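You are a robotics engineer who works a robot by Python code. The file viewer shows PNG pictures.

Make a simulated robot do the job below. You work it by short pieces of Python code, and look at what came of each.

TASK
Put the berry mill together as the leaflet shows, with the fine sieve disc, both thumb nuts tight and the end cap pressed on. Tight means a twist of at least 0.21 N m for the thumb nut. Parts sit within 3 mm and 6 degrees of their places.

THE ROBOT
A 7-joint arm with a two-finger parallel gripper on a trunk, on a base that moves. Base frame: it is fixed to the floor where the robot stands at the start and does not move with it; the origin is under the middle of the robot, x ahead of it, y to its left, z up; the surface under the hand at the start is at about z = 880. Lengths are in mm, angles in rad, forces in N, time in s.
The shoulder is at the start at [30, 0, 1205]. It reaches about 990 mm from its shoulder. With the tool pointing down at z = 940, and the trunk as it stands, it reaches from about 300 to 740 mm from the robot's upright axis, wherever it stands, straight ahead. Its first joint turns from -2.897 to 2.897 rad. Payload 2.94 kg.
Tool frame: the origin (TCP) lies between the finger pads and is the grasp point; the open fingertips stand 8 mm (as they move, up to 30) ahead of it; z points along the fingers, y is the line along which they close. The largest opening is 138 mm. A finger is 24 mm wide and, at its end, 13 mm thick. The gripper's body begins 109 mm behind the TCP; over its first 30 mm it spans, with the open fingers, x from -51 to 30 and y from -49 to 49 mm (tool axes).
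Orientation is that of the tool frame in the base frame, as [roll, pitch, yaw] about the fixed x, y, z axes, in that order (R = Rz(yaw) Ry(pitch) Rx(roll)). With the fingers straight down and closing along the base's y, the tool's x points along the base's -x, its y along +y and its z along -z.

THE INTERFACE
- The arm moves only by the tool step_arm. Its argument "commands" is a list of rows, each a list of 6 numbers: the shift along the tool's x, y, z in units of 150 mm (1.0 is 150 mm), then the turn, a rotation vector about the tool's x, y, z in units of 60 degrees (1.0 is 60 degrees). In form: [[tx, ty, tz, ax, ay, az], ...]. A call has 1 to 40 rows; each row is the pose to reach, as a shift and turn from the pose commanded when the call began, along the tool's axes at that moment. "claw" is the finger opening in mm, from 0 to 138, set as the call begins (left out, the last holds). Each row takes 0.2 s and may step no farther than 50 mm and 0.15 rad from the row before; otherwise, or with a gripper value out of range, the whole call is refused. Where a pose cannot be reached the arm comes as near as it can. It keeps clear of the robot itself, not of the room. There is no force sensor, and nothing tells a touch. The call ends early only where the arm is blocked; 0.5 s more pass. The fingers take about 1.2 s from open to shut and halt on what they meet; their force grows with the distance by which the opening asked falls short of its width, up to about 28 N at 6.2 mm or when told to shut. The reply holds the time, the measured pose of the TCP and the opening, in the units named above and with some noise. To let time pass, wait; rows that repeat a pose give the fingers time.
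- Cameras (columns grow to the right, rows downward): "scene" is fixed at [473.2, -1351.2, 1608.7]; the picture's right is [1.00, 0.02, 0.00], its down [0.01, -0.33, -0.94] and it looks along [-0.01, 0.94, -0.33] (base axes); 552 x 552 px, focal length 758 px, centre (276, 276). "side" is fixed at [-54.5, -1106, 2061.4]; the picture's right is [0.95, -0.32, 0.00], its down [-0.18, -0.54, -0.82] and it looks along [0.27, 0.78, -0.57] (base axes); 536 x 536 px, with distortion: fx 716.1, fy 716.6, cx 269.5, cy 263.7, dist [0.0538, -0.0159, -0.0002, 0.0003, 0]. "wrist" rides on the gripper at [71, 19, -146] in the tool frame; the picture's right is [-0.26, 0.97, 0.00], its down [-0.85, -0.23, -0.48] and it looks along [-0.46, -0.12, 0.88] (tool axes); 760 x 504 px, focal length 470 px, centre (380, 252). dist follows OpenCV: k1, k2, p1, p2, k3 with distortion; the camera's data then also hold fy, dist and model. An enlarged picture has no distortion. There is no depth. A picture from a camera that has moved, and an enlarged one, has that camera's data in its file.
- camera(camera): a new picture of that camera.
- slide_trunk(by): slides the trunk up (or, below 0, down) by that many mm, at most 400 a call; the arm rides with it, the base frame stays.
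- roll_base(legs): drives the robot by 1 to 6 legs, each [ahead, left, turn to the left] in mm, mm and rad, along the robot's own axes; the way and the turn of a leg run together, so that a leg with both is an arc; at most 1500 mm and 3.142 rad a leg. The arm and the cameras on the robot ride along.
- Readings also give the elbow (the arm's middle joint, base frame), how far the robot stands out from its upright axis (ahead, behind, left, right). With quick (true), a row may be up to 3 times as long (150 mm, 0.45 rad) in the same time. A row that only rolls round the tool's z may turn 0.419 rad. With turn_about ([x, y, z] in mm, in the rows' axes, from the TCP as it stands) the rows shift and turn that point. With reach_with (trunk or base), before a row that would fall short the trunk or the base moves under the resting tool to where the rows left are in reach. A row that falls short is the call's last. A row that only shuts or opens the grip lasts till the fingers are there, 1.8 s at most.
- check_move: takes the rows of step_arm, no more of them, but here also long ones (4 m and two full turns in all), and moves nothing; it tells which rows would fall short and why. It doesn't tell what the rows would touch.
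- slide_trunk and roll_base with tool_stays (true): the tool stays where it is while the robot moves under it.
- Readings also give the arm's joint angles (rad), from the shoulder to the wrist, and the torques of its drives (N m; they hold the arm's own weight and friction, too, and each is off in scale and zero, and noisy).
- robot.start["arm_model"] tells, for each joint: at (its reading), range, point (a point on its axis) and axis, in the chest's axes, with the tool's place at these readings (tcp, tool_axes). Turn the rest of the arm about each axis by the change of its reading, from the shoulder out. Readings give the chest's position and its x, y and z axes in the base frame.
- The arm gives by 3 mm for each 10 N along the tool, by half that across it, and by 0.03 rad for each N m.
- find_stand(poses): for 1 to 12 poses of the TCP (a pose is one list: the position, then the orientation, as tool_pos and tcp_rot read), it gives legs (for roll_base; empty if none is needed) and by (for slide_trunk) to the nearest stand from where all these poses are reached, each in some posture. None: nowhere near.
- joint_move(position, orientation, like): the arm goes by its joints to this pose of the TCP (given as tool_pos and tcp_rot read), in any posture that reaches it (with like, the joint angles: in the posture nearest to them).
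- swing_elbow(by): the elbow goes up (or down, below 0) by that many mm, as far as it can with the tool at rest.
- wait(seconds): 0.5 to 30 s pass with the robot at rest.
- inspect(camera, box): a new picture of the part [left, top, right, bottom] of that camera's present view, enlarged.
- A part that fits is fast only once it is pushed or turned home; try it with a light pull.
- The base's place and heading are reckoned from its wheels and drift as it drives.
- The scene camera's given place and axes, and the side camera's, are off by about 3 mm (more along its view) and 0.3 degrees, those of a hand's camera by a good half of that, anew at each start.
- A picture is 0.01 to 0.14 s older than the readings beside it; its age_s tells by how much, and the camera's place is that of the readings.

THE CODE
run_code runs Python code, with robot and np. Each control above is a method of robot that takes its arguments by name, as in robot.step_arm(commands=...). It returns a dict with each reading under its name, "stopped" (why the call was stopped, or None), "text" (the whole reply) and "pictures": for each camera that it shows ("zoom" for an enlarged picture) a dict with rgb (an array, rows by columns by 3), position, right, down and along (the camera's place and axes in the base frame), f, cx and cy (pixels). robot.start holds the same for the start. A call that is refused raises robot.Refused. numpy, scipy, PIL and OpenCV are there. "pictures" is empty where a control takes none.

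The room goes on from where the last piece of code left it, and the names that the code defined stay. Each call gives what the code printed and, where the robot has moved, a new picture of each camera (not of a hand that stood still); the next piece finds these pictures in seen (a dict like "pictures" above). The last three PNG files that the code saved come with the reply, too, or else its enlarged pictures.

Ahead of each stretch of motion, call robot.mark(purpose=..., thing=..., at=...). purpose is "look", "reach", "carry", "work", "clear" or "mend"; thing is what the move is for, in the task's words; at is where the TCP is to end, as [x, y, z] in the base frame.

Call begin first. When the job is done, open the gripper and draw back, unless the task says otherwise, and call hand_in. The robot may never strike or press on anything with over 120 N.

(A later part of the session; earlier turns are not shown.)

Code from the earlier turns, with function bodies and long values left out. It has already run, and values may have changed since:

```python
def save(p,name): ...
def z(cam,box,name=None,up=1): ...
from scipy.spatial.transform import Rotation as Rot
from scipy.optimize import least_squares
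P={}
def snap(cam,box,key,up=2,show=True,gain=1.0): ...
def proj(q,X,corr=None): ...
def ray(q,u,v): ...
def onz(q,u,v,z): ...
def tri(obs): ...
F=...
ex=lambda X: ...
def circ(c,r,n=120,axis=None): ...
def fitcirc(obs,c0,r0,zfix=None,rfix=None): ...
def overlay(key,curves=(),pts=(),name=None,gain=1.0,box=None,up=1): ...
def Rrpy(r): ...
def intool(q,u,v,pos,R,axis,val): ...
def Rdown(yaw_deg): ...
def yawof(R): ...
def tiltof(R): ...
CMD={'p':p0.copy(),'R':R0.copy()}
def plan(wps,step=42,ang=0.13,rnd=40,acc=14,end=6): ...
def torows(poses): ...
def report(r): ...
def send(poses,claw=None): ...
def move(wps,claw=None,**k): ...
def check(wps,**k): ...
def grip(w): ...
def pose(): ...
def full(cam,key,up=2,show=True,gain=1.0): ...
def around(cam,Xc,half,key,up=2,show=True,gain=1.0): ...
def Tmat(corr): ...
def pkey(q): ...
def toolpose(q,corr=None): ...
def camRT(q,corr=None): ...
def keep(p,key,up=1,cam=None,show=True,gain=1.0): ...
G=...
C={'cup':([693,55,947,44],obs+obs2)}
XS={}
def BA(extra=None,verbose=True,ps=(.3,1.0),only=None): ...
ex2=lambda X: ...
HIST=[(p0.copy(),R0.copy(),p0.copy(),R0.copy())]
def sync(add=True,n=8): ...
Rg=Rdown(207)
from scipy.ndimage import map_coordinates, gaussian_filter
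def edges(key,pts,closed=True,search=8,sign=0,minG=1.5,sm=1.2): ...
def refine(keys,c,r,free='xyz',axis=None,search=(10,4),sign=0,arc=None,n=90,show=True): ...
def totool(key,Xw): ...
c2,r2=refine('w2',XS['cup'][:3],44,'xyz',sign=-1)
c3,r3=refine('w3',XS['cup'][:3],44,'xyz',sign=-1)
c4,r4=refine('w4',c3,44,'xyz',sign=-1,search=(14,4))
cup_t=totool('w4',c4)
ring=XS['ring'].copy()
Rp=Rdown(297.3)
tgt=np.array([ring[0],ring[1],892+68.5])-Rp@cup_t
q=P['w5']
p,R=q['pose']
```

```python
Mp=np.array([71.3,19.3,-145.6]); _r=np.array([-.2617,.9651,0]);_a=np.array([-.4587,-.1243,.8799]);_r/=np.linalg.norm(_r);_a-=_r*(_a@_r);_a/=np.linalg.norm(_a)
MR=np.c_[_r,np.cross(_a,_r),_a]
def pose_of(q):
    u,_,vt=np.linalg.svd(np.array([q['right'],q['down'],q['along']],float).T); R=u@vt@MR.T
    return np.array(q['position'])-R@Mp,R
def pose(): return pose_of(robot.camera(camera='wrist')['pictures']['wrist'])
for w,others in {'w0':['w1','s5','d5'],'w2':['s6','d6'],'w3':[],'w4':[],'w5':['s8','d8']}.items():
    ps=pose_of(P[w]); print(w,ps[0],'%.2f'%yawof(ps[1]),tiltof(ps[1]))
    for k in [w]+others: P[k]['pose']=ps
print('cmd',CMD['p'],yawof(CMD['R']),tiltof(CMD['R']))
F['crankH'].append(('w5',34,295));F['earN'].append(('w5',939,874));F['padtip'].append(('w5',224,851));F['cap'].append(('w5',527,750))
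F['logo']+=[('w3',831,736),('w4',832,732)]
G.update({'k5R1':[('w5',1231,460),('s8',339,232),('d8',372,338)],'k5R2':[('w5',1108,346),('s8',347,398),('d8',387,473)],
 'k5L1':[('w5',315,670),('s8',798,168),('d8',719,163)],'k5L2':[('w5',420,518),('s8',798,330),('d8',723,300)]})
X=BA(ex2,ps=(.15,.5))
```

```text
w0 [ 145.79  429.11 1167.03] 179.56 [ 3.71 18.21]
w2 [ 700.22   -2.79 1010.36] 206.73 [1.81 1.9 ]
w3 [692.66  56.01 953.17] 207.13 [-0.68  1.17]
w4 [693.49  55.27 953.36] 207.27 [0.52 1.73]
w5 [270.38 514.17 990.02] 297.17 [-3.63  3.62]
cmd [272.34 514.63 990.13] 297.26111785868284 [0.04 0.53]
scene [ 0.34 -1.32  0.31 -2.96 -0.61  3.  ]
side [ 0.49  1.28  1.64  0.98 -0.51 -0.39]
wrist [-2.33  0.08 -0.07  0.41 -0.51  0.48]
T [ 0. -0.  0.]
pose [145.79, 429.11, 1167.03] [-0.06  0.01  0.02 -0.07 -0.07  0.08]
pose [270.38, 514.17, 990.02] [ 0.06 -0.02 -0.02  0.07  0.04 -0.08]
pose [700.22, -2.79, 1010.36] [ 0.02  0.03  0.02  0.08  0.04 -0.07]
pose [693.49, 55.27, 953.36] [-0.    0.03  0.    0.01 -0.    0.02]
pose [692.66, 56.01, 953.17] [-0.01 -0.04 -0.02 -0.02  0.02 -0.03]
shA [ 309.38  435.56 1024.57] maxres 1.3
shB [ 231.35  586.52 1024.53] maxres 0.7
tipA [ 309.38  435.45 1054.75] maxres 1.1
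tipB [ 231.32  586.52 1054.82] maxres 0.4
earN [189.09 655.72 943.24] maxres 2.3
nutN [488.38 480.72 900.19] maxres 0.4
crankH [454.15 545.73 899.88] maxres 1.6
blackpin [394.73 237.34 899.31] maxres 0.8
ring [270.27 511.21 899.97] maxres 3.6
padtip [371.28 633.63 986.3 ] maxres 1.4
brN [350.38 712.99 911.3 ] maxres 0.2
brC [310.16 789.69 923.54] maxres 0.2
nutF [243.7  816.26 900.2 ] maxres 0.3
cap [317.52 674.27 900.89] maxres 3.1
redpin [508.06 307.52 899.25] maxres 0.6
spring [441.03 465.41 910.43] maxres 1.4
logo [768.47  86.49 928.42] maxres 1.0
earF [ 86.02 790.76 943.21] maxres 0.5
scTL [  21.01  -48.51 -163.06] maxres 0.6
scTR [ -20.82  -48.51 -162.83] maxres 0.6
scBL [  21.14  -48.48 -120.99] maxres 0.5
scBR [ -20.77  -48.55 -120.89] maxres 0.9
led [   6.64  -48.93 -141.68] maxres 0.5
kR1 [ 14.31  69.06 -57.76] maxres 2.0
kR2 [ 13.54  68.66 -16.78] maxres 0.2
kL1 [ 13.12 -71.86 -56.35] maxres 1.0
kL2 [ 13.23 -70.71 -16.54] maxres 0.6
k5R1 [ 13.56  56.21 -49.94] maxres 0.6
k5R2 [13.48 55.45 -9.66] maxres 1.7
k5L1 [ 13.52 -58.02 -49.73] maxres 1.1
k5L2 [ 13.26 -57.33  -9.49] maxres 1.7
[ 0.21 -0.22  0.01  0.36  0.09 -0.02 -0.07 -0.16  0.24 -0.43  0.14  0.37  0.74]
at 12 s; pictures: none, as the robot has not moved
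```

```python
G['scBLp']=[('d8',404,87)];G['scBRp']=[('d8',291,25)]
G['scBLp']=G['scBLp']*1
_tri_tool_init={'scBLp':[21,48.5,-121],'scBRp':[-21,48.5,-121]}
for n in ('scBLp','scBRp'):
    p,R=toolpose(P['d8']); print(n,proj('d8',p+R@np.array(_tri_tool_init[n])),G[n]); del G[n]
def ex3(X):
    p,R=toolpose(P['d8'],X); m=np.array([1,-1,1])
    return ex2(X)+[(X['k5R1'][1]+X['k5L1'][1])/1,(X['k5R2'][1]+X['k5L2'][1])/1]+list((proj('d8',p+R@(X['scBL']*m),X)-[404,87])/1.5)+list((proj('d8',p+R@(X['scBR']*m),X)-[291,25])/1.5)
X=BA(ex3,ps=(.15,.5),only=['shA','shB','ring','scBL','k5R2','k5L2'])
p,R=toolpose(P['w5'])
cc,_=refine(['w5'],p+R@[0,-1,6],44,'xyz',search=(14,4)); print(totool('w5',cc))
cc,_=refine(['s8','d8'],cc,44,'xyz',search=(6,3)); print(totool('w5',cc))
rc,rr=refine(['w1','s1','d1'],X['ring'],41.8,'xyzr',search=(6,3))
rc2,rr=refine(['w5','s8','d8'],rc,rr,'xy',search=(6,3))
foot=cc+[0,0,-68]
overlay('w5',[circ(cc,44),circ(foot,38.5),circ(rc,rr)]);overlay('s8',[circ(cc,44),circ(foot,38.5),circ(rc,rr)]);overlay('d8',[circ(cc,44),circ(foot,38.5),circ(rc,rr)])
```

```text
scBLp [396.06  88.32] [('d8', 404, 87)]
scBRp [284.27  26.01] [('d8', 291, 25)]
scene [ 0.62 -2.13  1.91 -3.4  -1.03  3.4 ]
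side [-0.36 -0.08  2.6   0.24 -0.35 -0.33]
wrist [-1.45 -0.26 -0.02  0.19 -1.92  0.27]
T [0. 0. 0.]
pose [145.79, 429.11, 1167.03] [-0.15 -0.06 -0.05 -0.14 -0.09 -0.04]
pose [270.38, 514.17, 990.02] [0.15 0.05 0.04 0.1  0.25 0.02]
pose [700.22, -2.79, 1010.36] [ 0.02  0.04  0.04  0.1   0.11 -0.02]
pose [693.49, 55.27, 953.36] [-0.01  0.02  0.    0.01  0.    0.02]
pose [692.66, 56.01, 953.17] [-0.01 -0.05 -0.03 -0.02  0.03 -0.03]
shA [ 308.99  435.87 1024.48] maxres 1.2
shB [ 230.97  586.54 1024.45] maxres 0.8
ring [269.85 511.35 899.94] maxres 3.3
scBL [  21.24  -47.37 -120.79] maxres 0.8
k5R2 [13.66 56.07 -9.78] maxres 1.2
k5L2 [ 13.44 -56.55  -9.57] maxres 1.3
[ 0.19 -0.24 -0.01  0.32  0.07 -0.04 -0.09 -0.21  0.32 -0.35  0.1   0.66  1.15 -0.38 -0.48 -0.99  0.06 -0.45  0.31]
refine ['w5'] [270.39 516.38 979.96  44.  ] n 90 inl 74 med 0.35
[-1.94 -0.88 10.1 ]
refine ['s8', 'd8'] [270.66 516.09 982.29  44.  ] n 98 inl 73 med 0.38
[-1.57 -0.99  7.77]
refine ['w1', 's1', 'd1'] [269.94 510.86 900.85  41.82] n 242 inl 183 med 0.73
refine ['w5', 's8', 'd8'] [269.84 511.23 900.85  41.82] n 153 inl 141 med 0.44
at 12 s; pictures: w5.png, s8.png, d8.png
```

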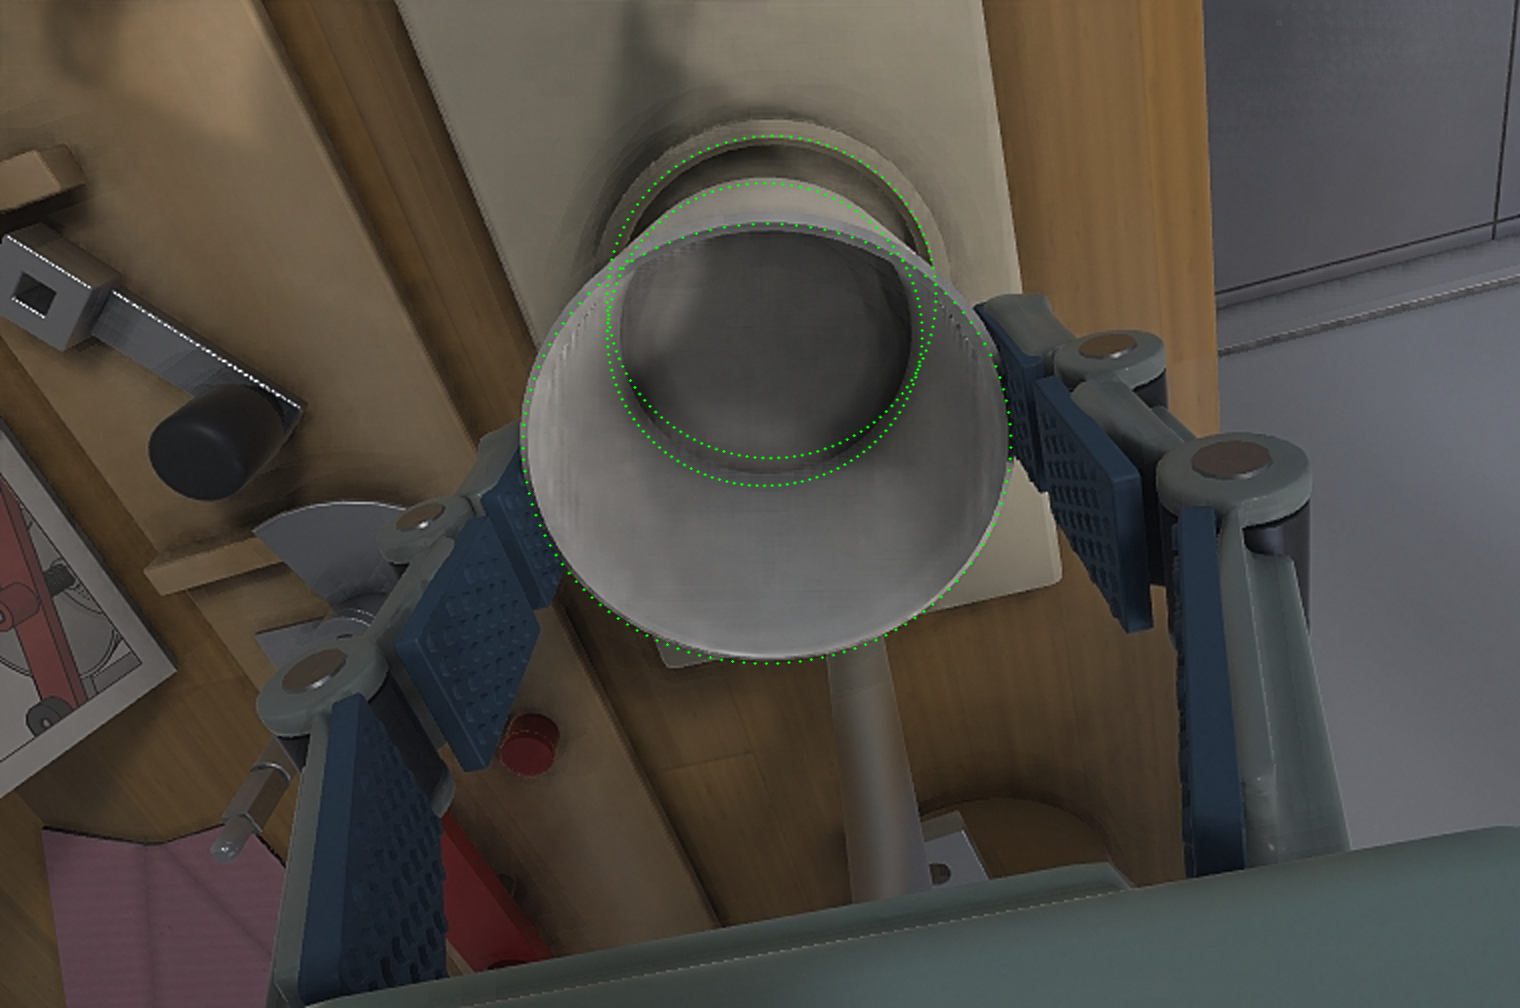

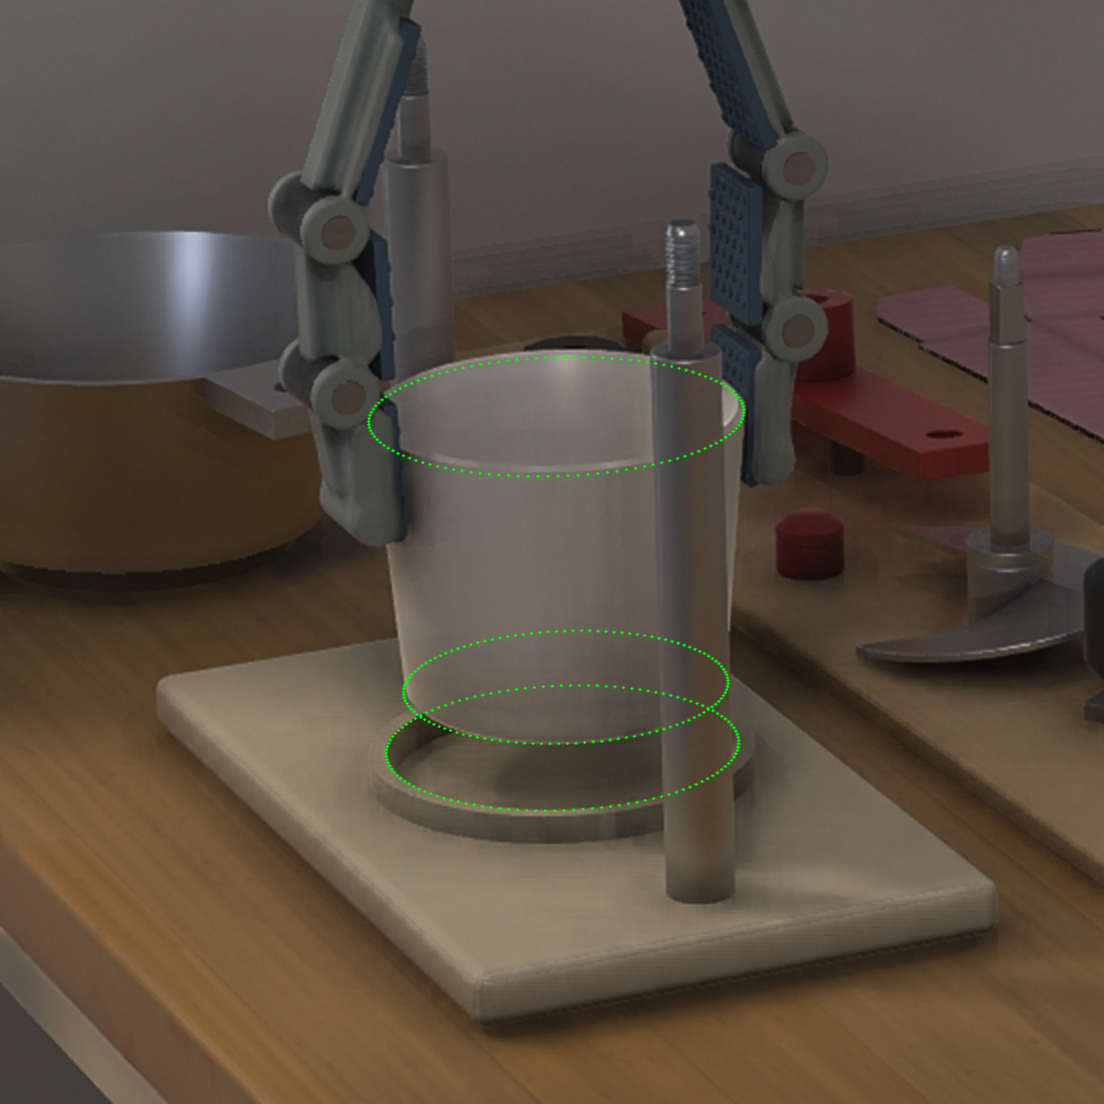

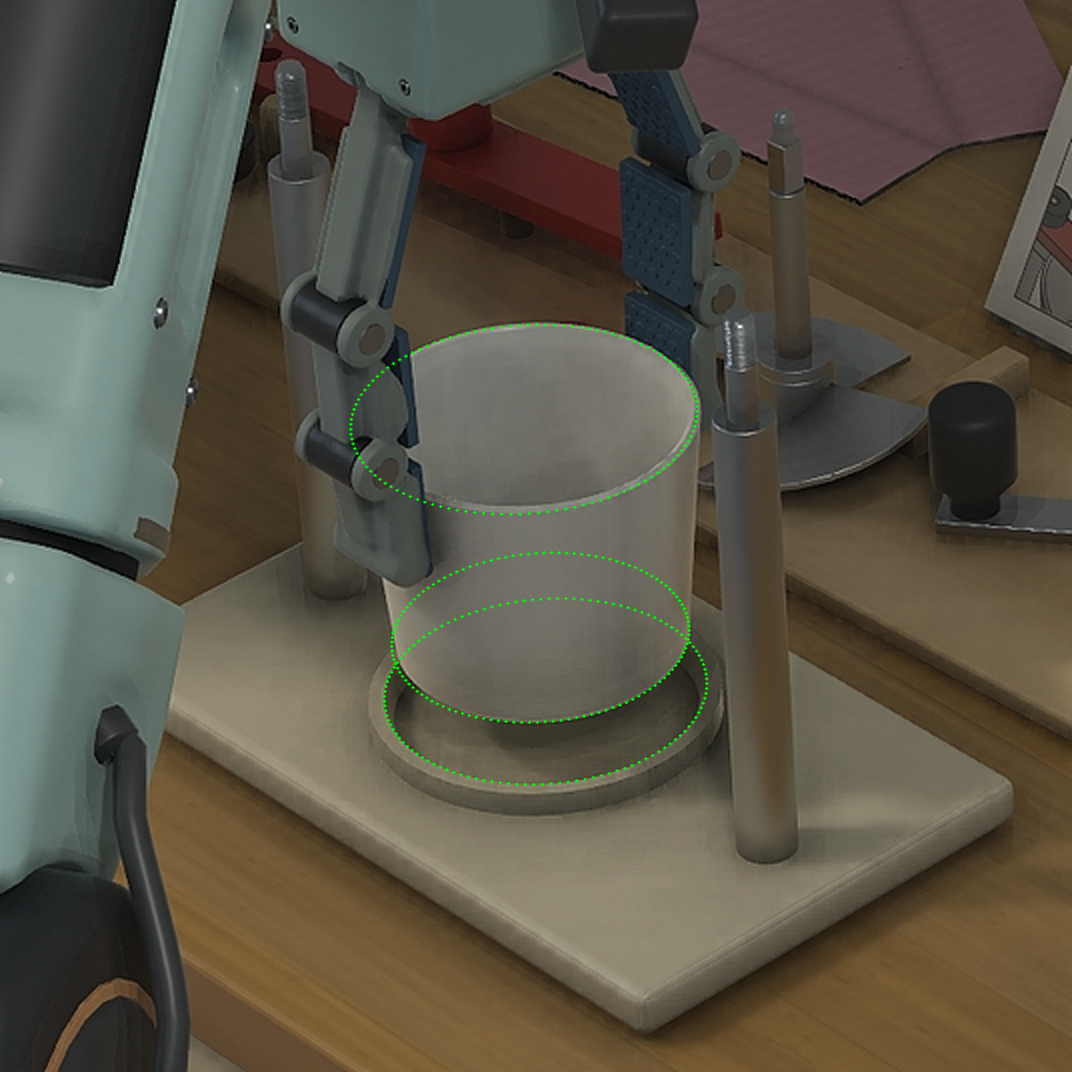

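```python
c4,_=refine('w4',c4,44,'xyz',sign=-1,search=(14,4)); cup_t=totool('w4',c4)
rw,_=refine('w5',rc,rr,'xy',search=(6,3))
p,R=toolpose(P['w5']); off=rw-(p+R@(cup_t+[0,0,68])); print(cup_t,off)
t=CMD['p']+[off[0],off[1],0]
move([([t[0],t[1],978],Rp),([t[0],t[1],965.2],Rp)],step=10,rnd=5,end=3)
print(pose()[0])
full('wrist','w6')
around('scene',ring+[0,0,50],50,'s9');around('side',ring+[0,0,50],50,'d9')
```

```text
refine ['w4'] [693.1   54.84 947.27  44.  ] n 78 inl 65 med 0.20
refine ['w5'] [269.9  511.31 900.85  41.82] n 48 inl 38 med 0.28
[ 0.56 -0.23  6.1 ] [ -0.8   -2.78 -15.11]
t 13.2 stop None pos [269.1 511.4 969. ] yaw 297.26 tilt [-4.16  4.6 ] w 86.3 | err [-2.44 -0.45  3.8 ] [ 4.6   4.17 -0.67]
   q [-1.    0.78  0.19  1.5  -0.17  0.88 -0.8 ] tau [  1.09 -16.64   0.61  -7.06  -0.1   -0.91  -0.15] chest [-0.4, 0.2, 1204.9]
[268.88 511.45 969.87]
at 13 s; pictures: scene, wrist, side, w6.png, s9.png, d9.png
```

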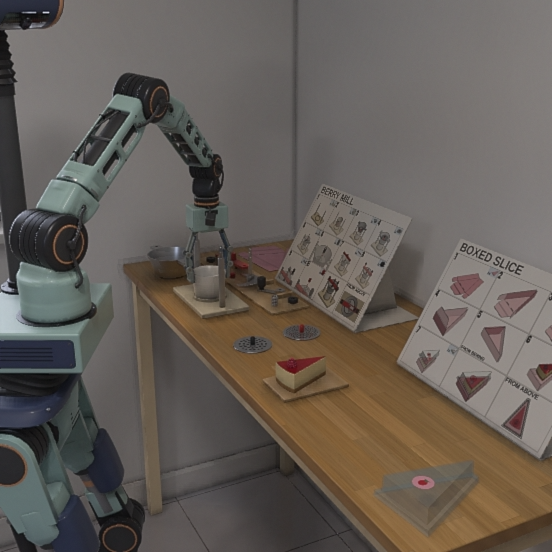

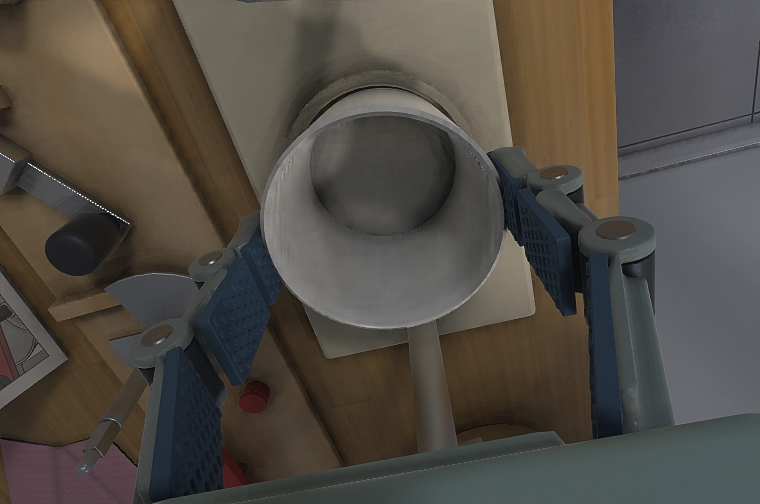

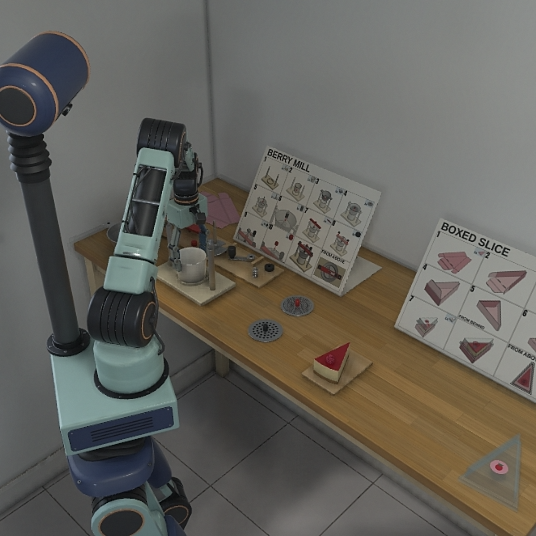

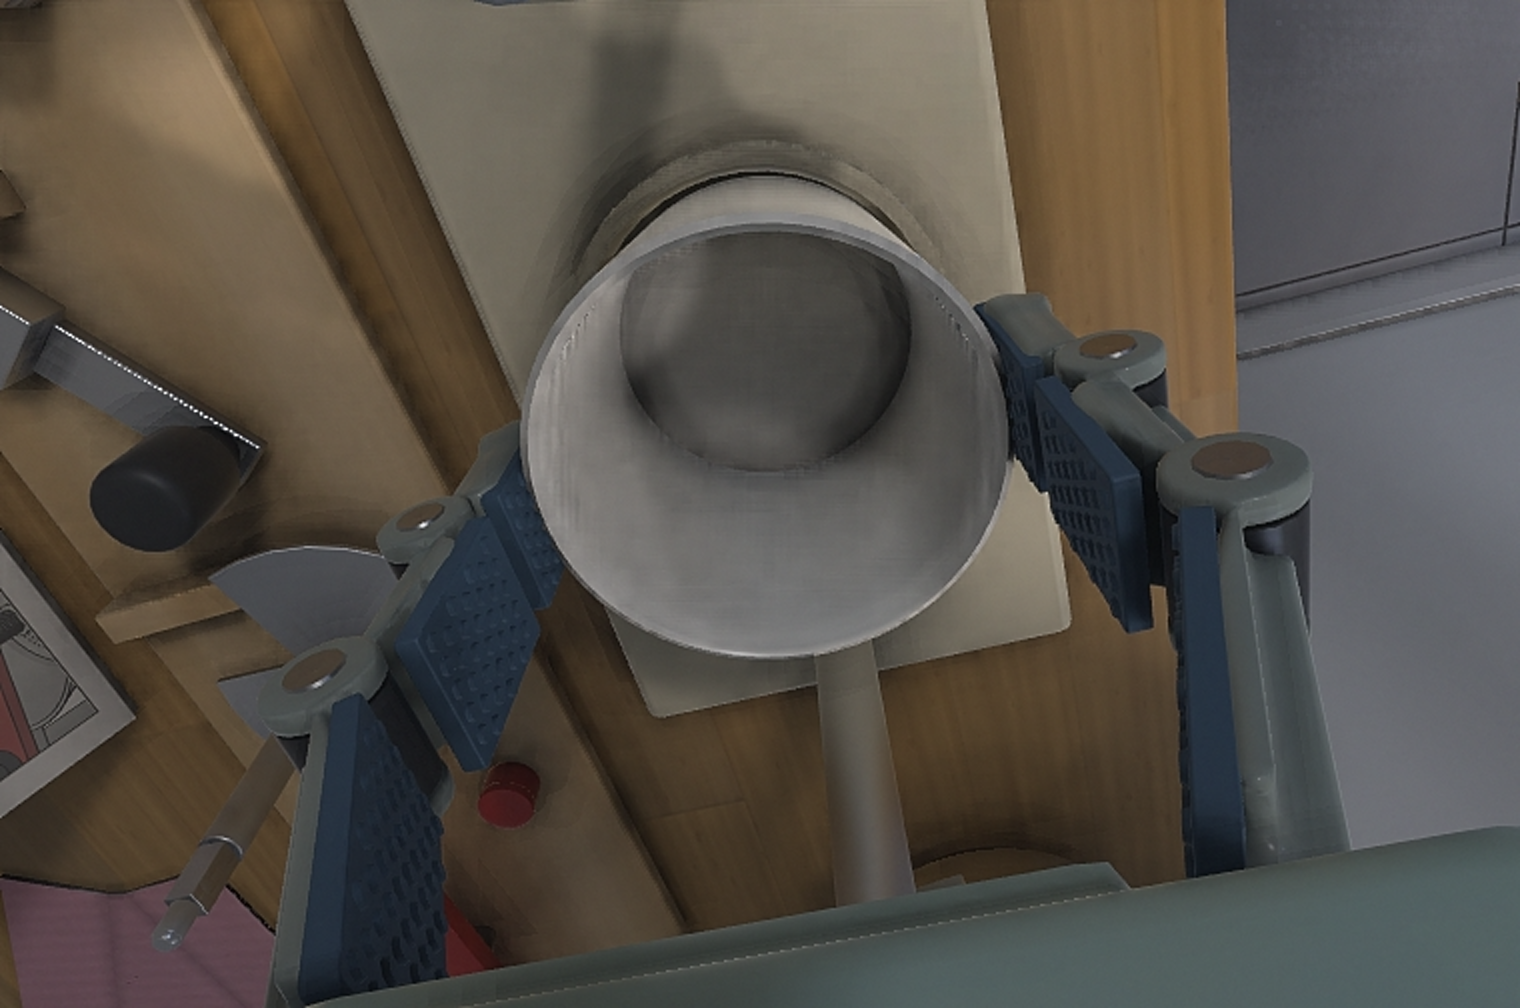

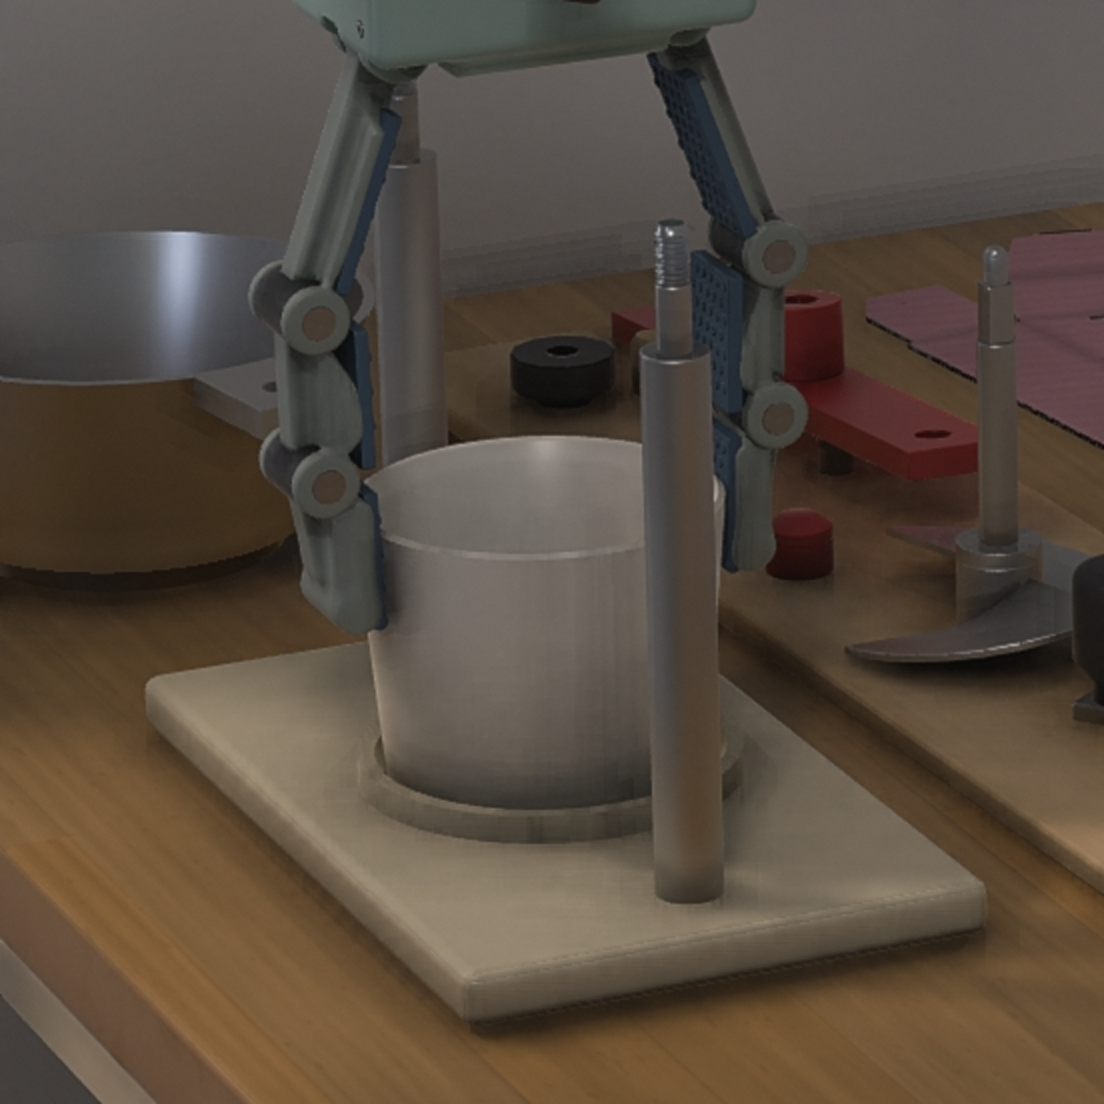

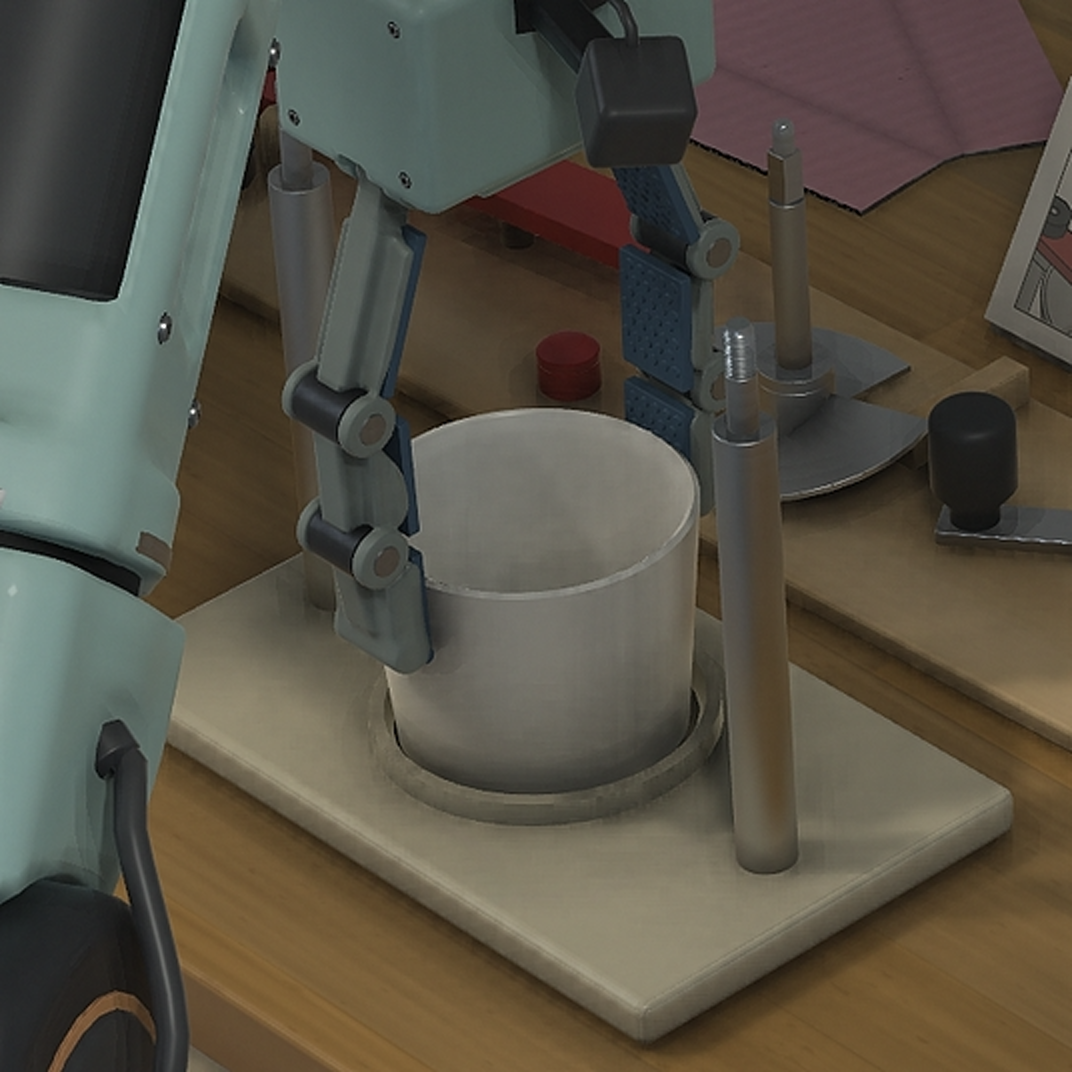

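```python
print('wall',[(onz('w5',u,v,0)[:2]@[-.459,.889]) for u,v in [(1218,352),(1519,283)]])
robot.mark(purpose='clear',thing='beaker',at=[275,490,1120])
c=CMD['p'].copy()
ps=[(c+[0,0,2],Rp),(c+[0,0,4],Rp)]
CMDsave=dict(CMD); CMD['p']=ps[-1][0]
ps+=plan([([c[0],c[1],1085],Rp),([275,490,1125],Rdown(307.4))],rnd=25)
CMD.update(CMDsave)
send(ps,138); sync()
full('wrist','w7')
around('scene',ring+[0,0,80],55,'s10');around('side',ring+[0,0,80],55,'d10')
```

```text
wall [np.float64(801.080285786804), np.float64(808.2469678353514)]
t 15.5 stop None pos [ 274.9  489.6 1123.9] yaw 307.52 tilt [2.67 0.79] w 138.0 | err [-0.1 -0.4 -1.1] [ 0.78 -2.67  2.04]
   q [-0.94  0.54  0.24  1.43 -0.13  1.19 -1.02] tau [ -0.34 -19.16   0.9  -10.45   0.01   0.     0.05] chest [1.2, -0.3, 1204.7]
sync [-0.37  0.34 -0.02 -0.08 -0.16  0.11]
at 15 s; pictures: scene, wrist, side, w7.png, s10.png, d10.png
```

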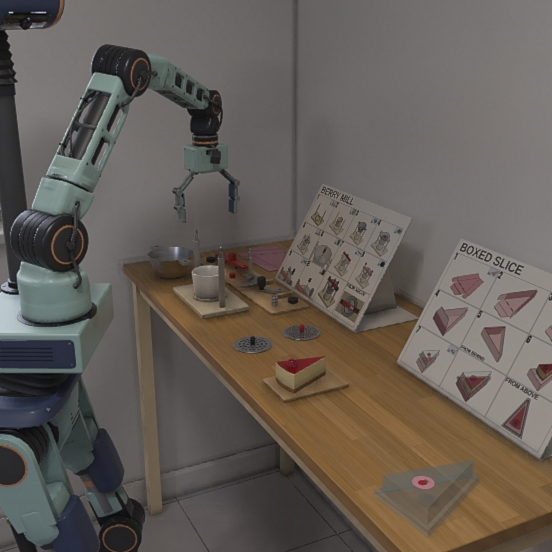

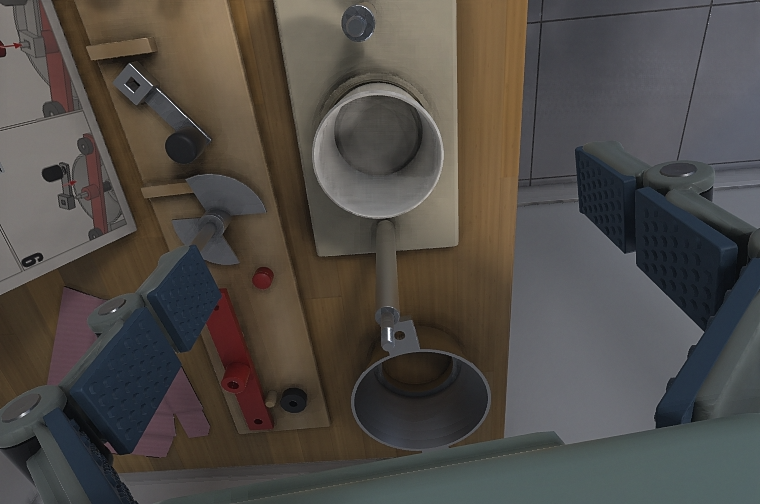

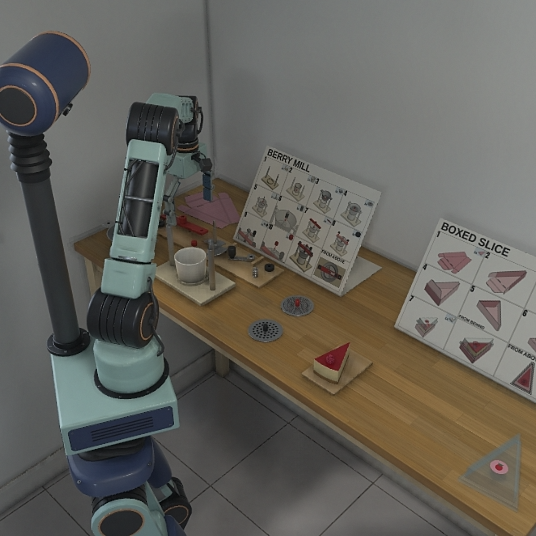

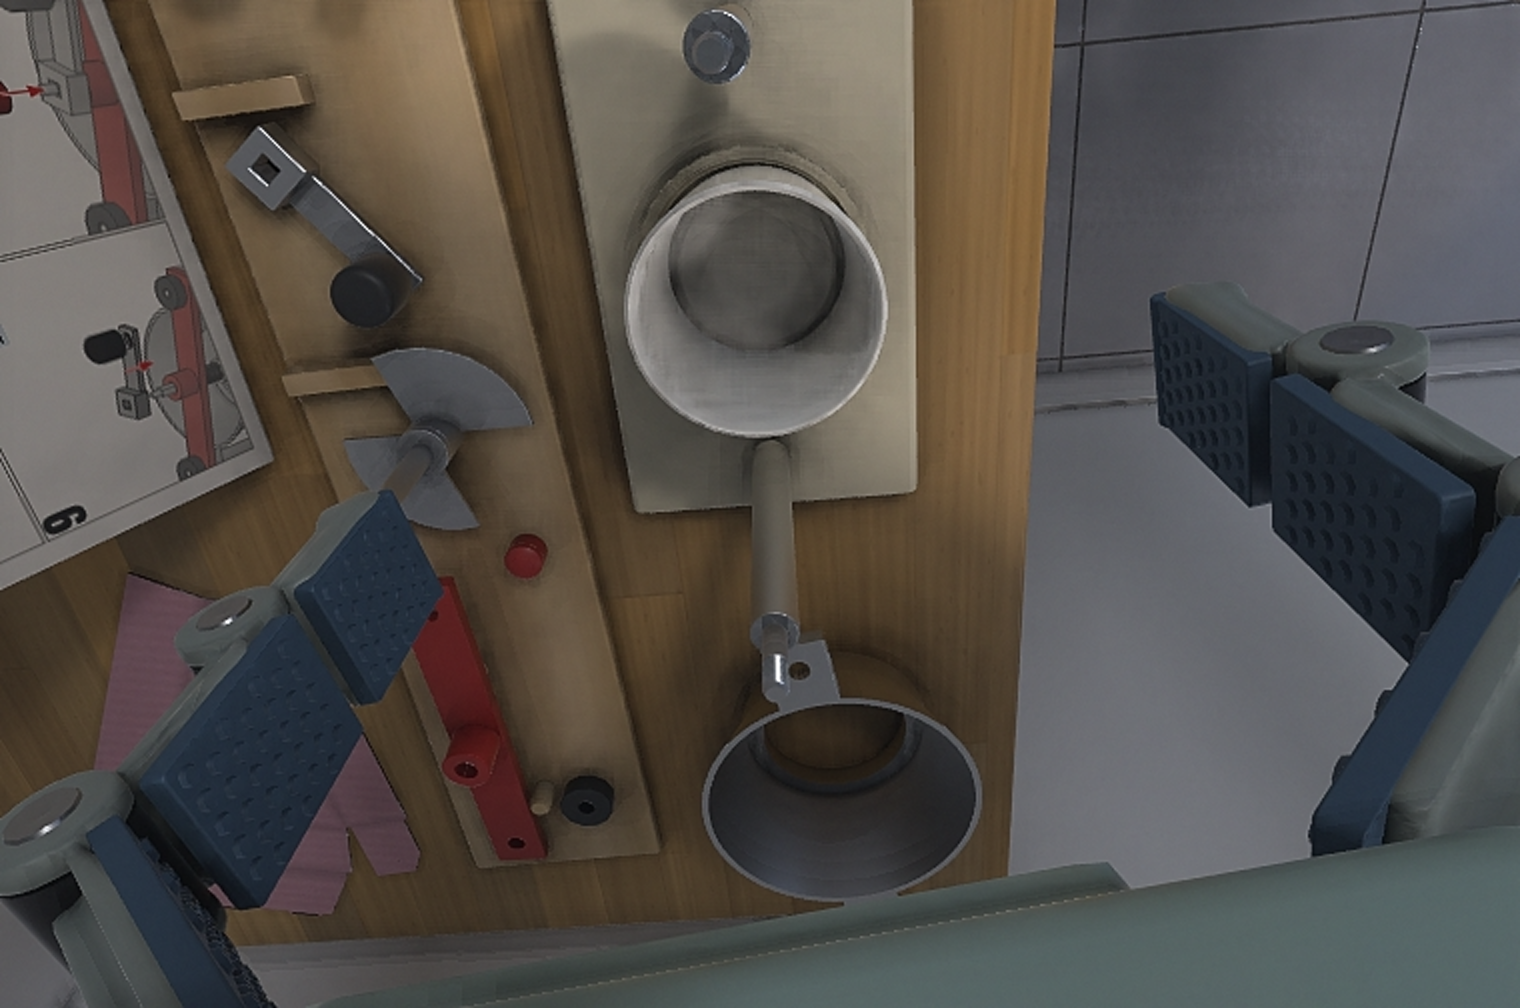

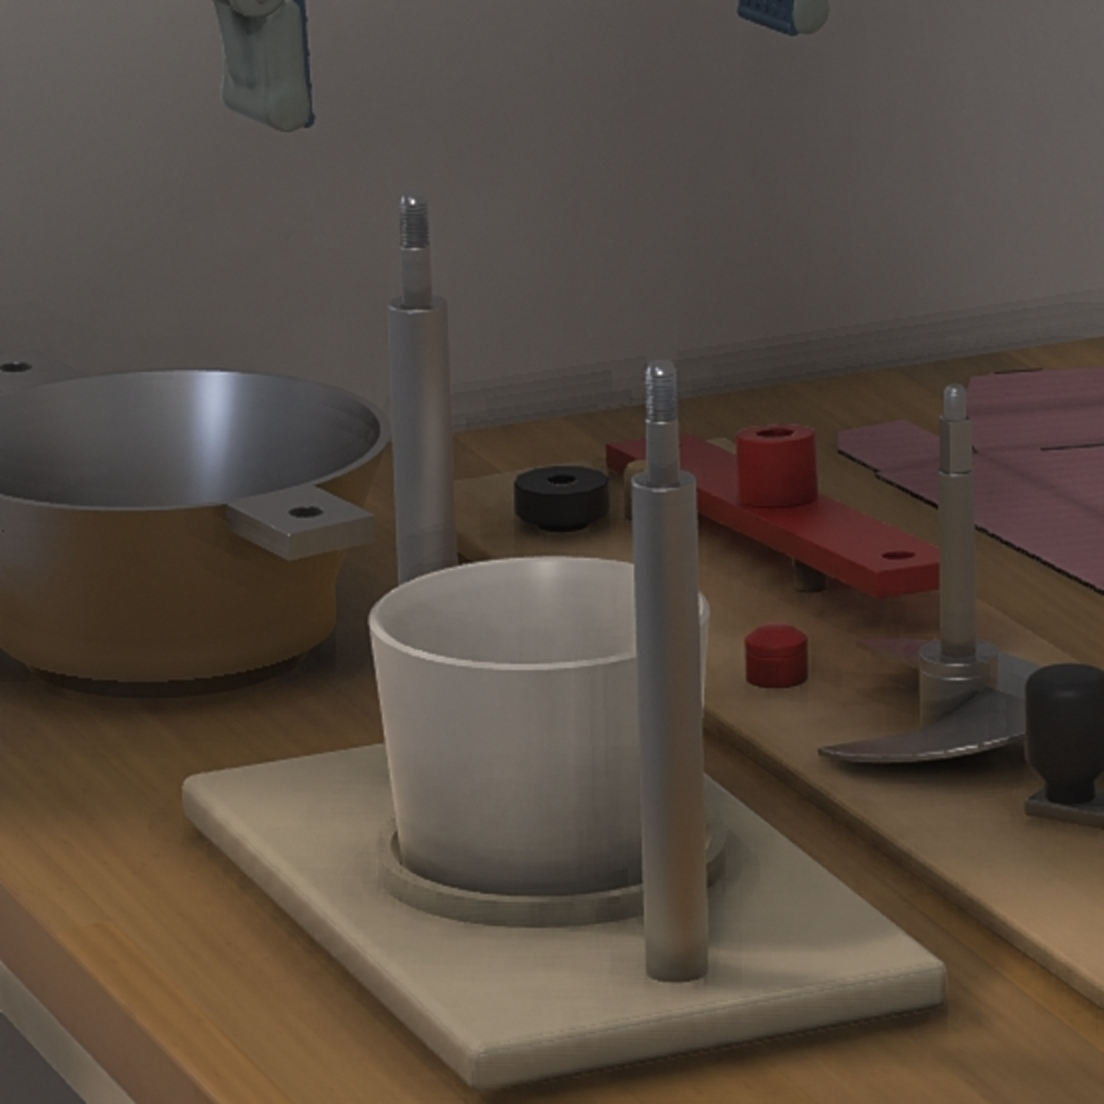

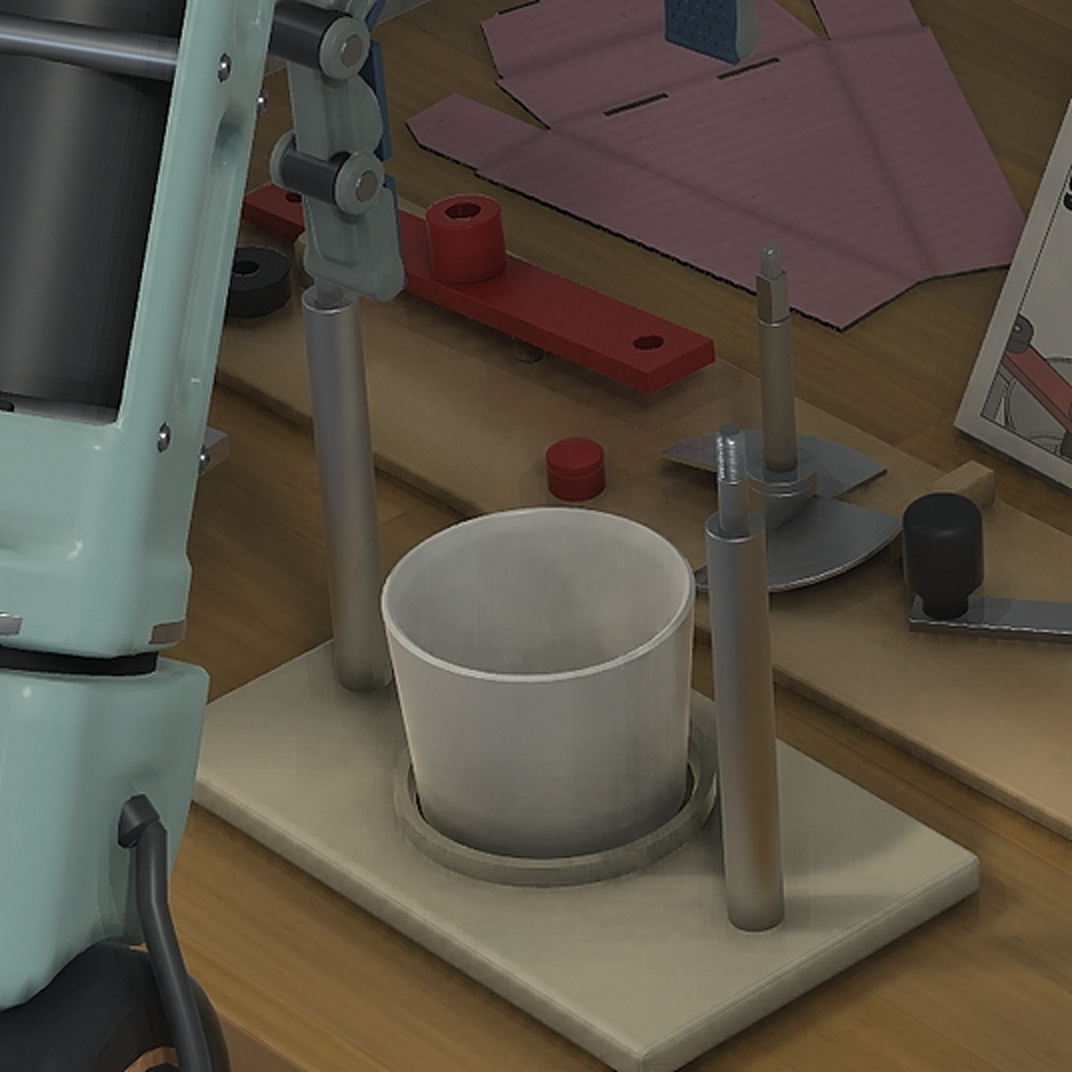

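```python
for n,uv in dict(shA=(717,46),tipA=(711,49),shB=(774,631),tipB=(776,692),earN=(799,670),crankH=(263,170),cap=(524,559),brC=(466,769),nutF=(587,807)).items(): F[n].append(('w7',*uv))
F['brF']=[('d1',223,55),('d7',880,202),('w7',516,843)]
F['padtip'].append(('w6',167,938));F['cap']=[o for o in F['cap'] if o[0]!='w5']+[('w6',505,805)]
X=BA(ex3,ps=(.5,1),only=['shA','shB','ring','scBL','k5R2','k5L2','earN','earF','brF','brN','brC','cap'])
refine(['w7','s10','d10'],[270,511.3,963.5],44,'xyz',search=(8,3),sign=-1)
robot.mark(purpose='reach',thing='hopper',at=[137.5,723,1125])
pb,Rb=pose()
r=robot.roll_base(legs=[[-138,267,0]]); print(r['text'])
EP=1; report(r); pa,Ra=pose(); print(pa,yawof(Ra),tiltof(Ra))
```

```text
scene [-0.33 -1.6  -0.26 -3.13 -0.44  2.6 ]
side [-0.38  1.11  1.53  0.96 -0.39 -0.81]
wrist [-1.58  0.07  0.13  1.03  0.28 -0.07]
T [-0.  0.  0.]
pose [268.88, 511.45, 969.87] [-0.12  0.07  0.1   0.11  0.06  0.1 ]
pose [145.79, 429.11, 1167.03] [-0.78 -0.14  0.03 -0.35 -0.28  0.03]
pose [273.3, 491.76, 1125.07] [ 0.34 -0.68 -0.16 -0.51  0.14  0.34]
pose [270.38, 514.17, 990.02] [ 0.5   0.61  0.02  0.38  0.06 -0.14]
pose [693.49, 55.27, 953.36] [-0.03  0.14  0.01  0.02 -0.    0.04]
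pose [692.66, 56.01, 953.17] [-0.07 -0.18 -0.11 -0.03  0.04 -0.04]
pose [700.22, -2.79, 1010.36] [ 0.08  0.14  0.1   0.21  0.26 -0.27]
shA [ 308.8   436.5  1024.22] maxres 1.6
shB [ 230.83  587.46 1024.17] maxres 0.9
earN [188.55 656.77 942.7 ] maxres 2.6
ring [269.78 512.15 899.49] maxres 3.6
brN [349.97 714.12 910.79] maxres 0.2
brC [309.76 790.51 923.15] maxres 0.6
cap [317.08 676.9  899.76] maxres 1.8
earF [ 85.43 791.76 942.68] maxres 0.5
brF [270.88 865.52 894.05] maxres 0.2
scBL [  21.14  -47.67 -120.75] maxres 0.4
k5R2 [13.23 56.34 -9.38] maxres 1.2
k5L2 [ 12.97 -56.48  -9.24] maxres 1.4
[ 0.25 -0.09 -0.13  0.86  0.15  0.07 -0.06 -0.15  0.09 -0.43  0.14  0.24  0.61 -0.06 -0.13 -0.46 -0.18  0.06 -0.11]
refine ['w7', 's10', 'd10'] [268.68 511.21 963.33  44.  ] n 251 inl 211 med 0.64
t: 18.3
tool_pos: [137.1, 751.8, 1124.5]
tcp_rot: [3.141, -0.002, -0.912]
width: 138.0
joint angles: [-0.944, 0.541, 0.243, 1.429, -0.136, 1.189, -1.019]
joint torques: [1.03, -20.16, 2.07, -9.66, 0.03, -0.2, -0.12]
elbow: [12.3, 436.6, 1497.2]
trunk travel left (down, up): [-424.0, 29.0]
robot x, y, heading: [-132.2, 261.1, 0.007]
stands out: [352.0, 283.0, 553.0, 283.0]
chest position: [-134.4, 259.3, 1204.0]
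chest axes: [[1.0, 0.0051, 0.0001], [-0.0051, 1.0, -0.0002], [-0.0001, 0.0002, 1.0]]
t 18.3 stop None pos [ 137.1  751.8 1124.5] yaw 307.75 tilt [ 0.76 -1.94] w 138.0 | err [-137.53  261.46   -0.48] [-1.87 -0.59  5.93]
   q [-0.94  0.54  0.24  1.43 -0.14  1.19 -1.02] tau [  1.03 -20.16   2.07  -9.66   0.03  -0.2   -0.12] chest [-134.4, 259.3, 1204.0]
[ 136.09  753.52 1123.58] 307.600818642861 [1.42 0.35]
at 18 s; pictures: scene, wrist, side
```

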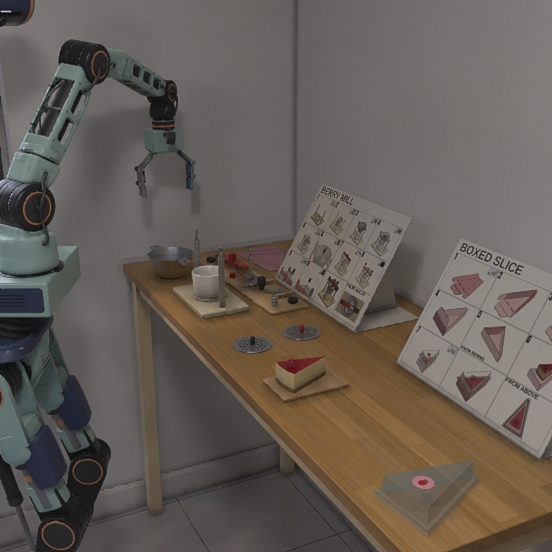

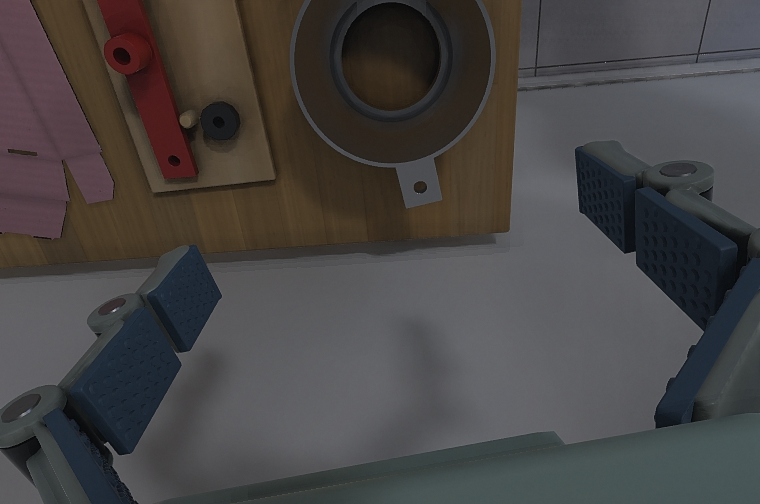

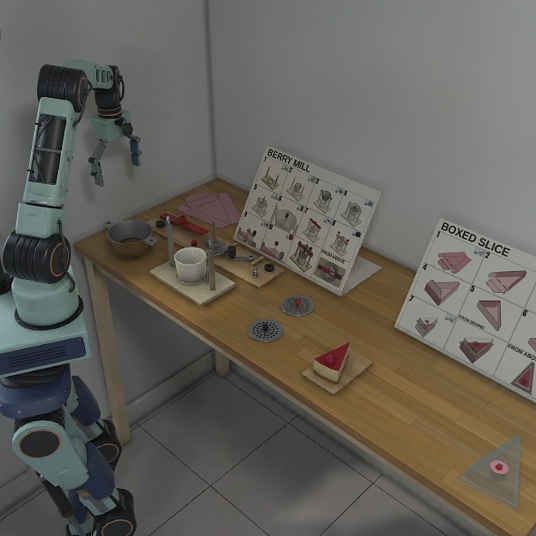

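```python
# carry the commanded pose along with the base
dR=Ra@Rb.T; dR=Rot.from_rotvec([0,0,Rot.from_matrix(dR).as_rotvec()[2]]).as_matrix()
CMD['p']=np.r_[(pa+dR@(CMD['p']-pb))[:2],CMD['p'][2]]; CMD['R']=dR@CMD['R']; print(CMD['p'],yawof(CMD['R']))
HIST[:]=[(CMD['p'].copy(),CMD['R'].copy(),pa,Ra)]
full('wrist','w8')
around('scene',pa+[0,0,60],50,'s11',gain=1.2);around('side',pa+[0,0,60],50,'d11',gain=1.2)
```

```text
[ 137.43  752.1  1124.98] 307.60512901616494
at 18 s; pictures: w8.png, s11.png, d11.png
```

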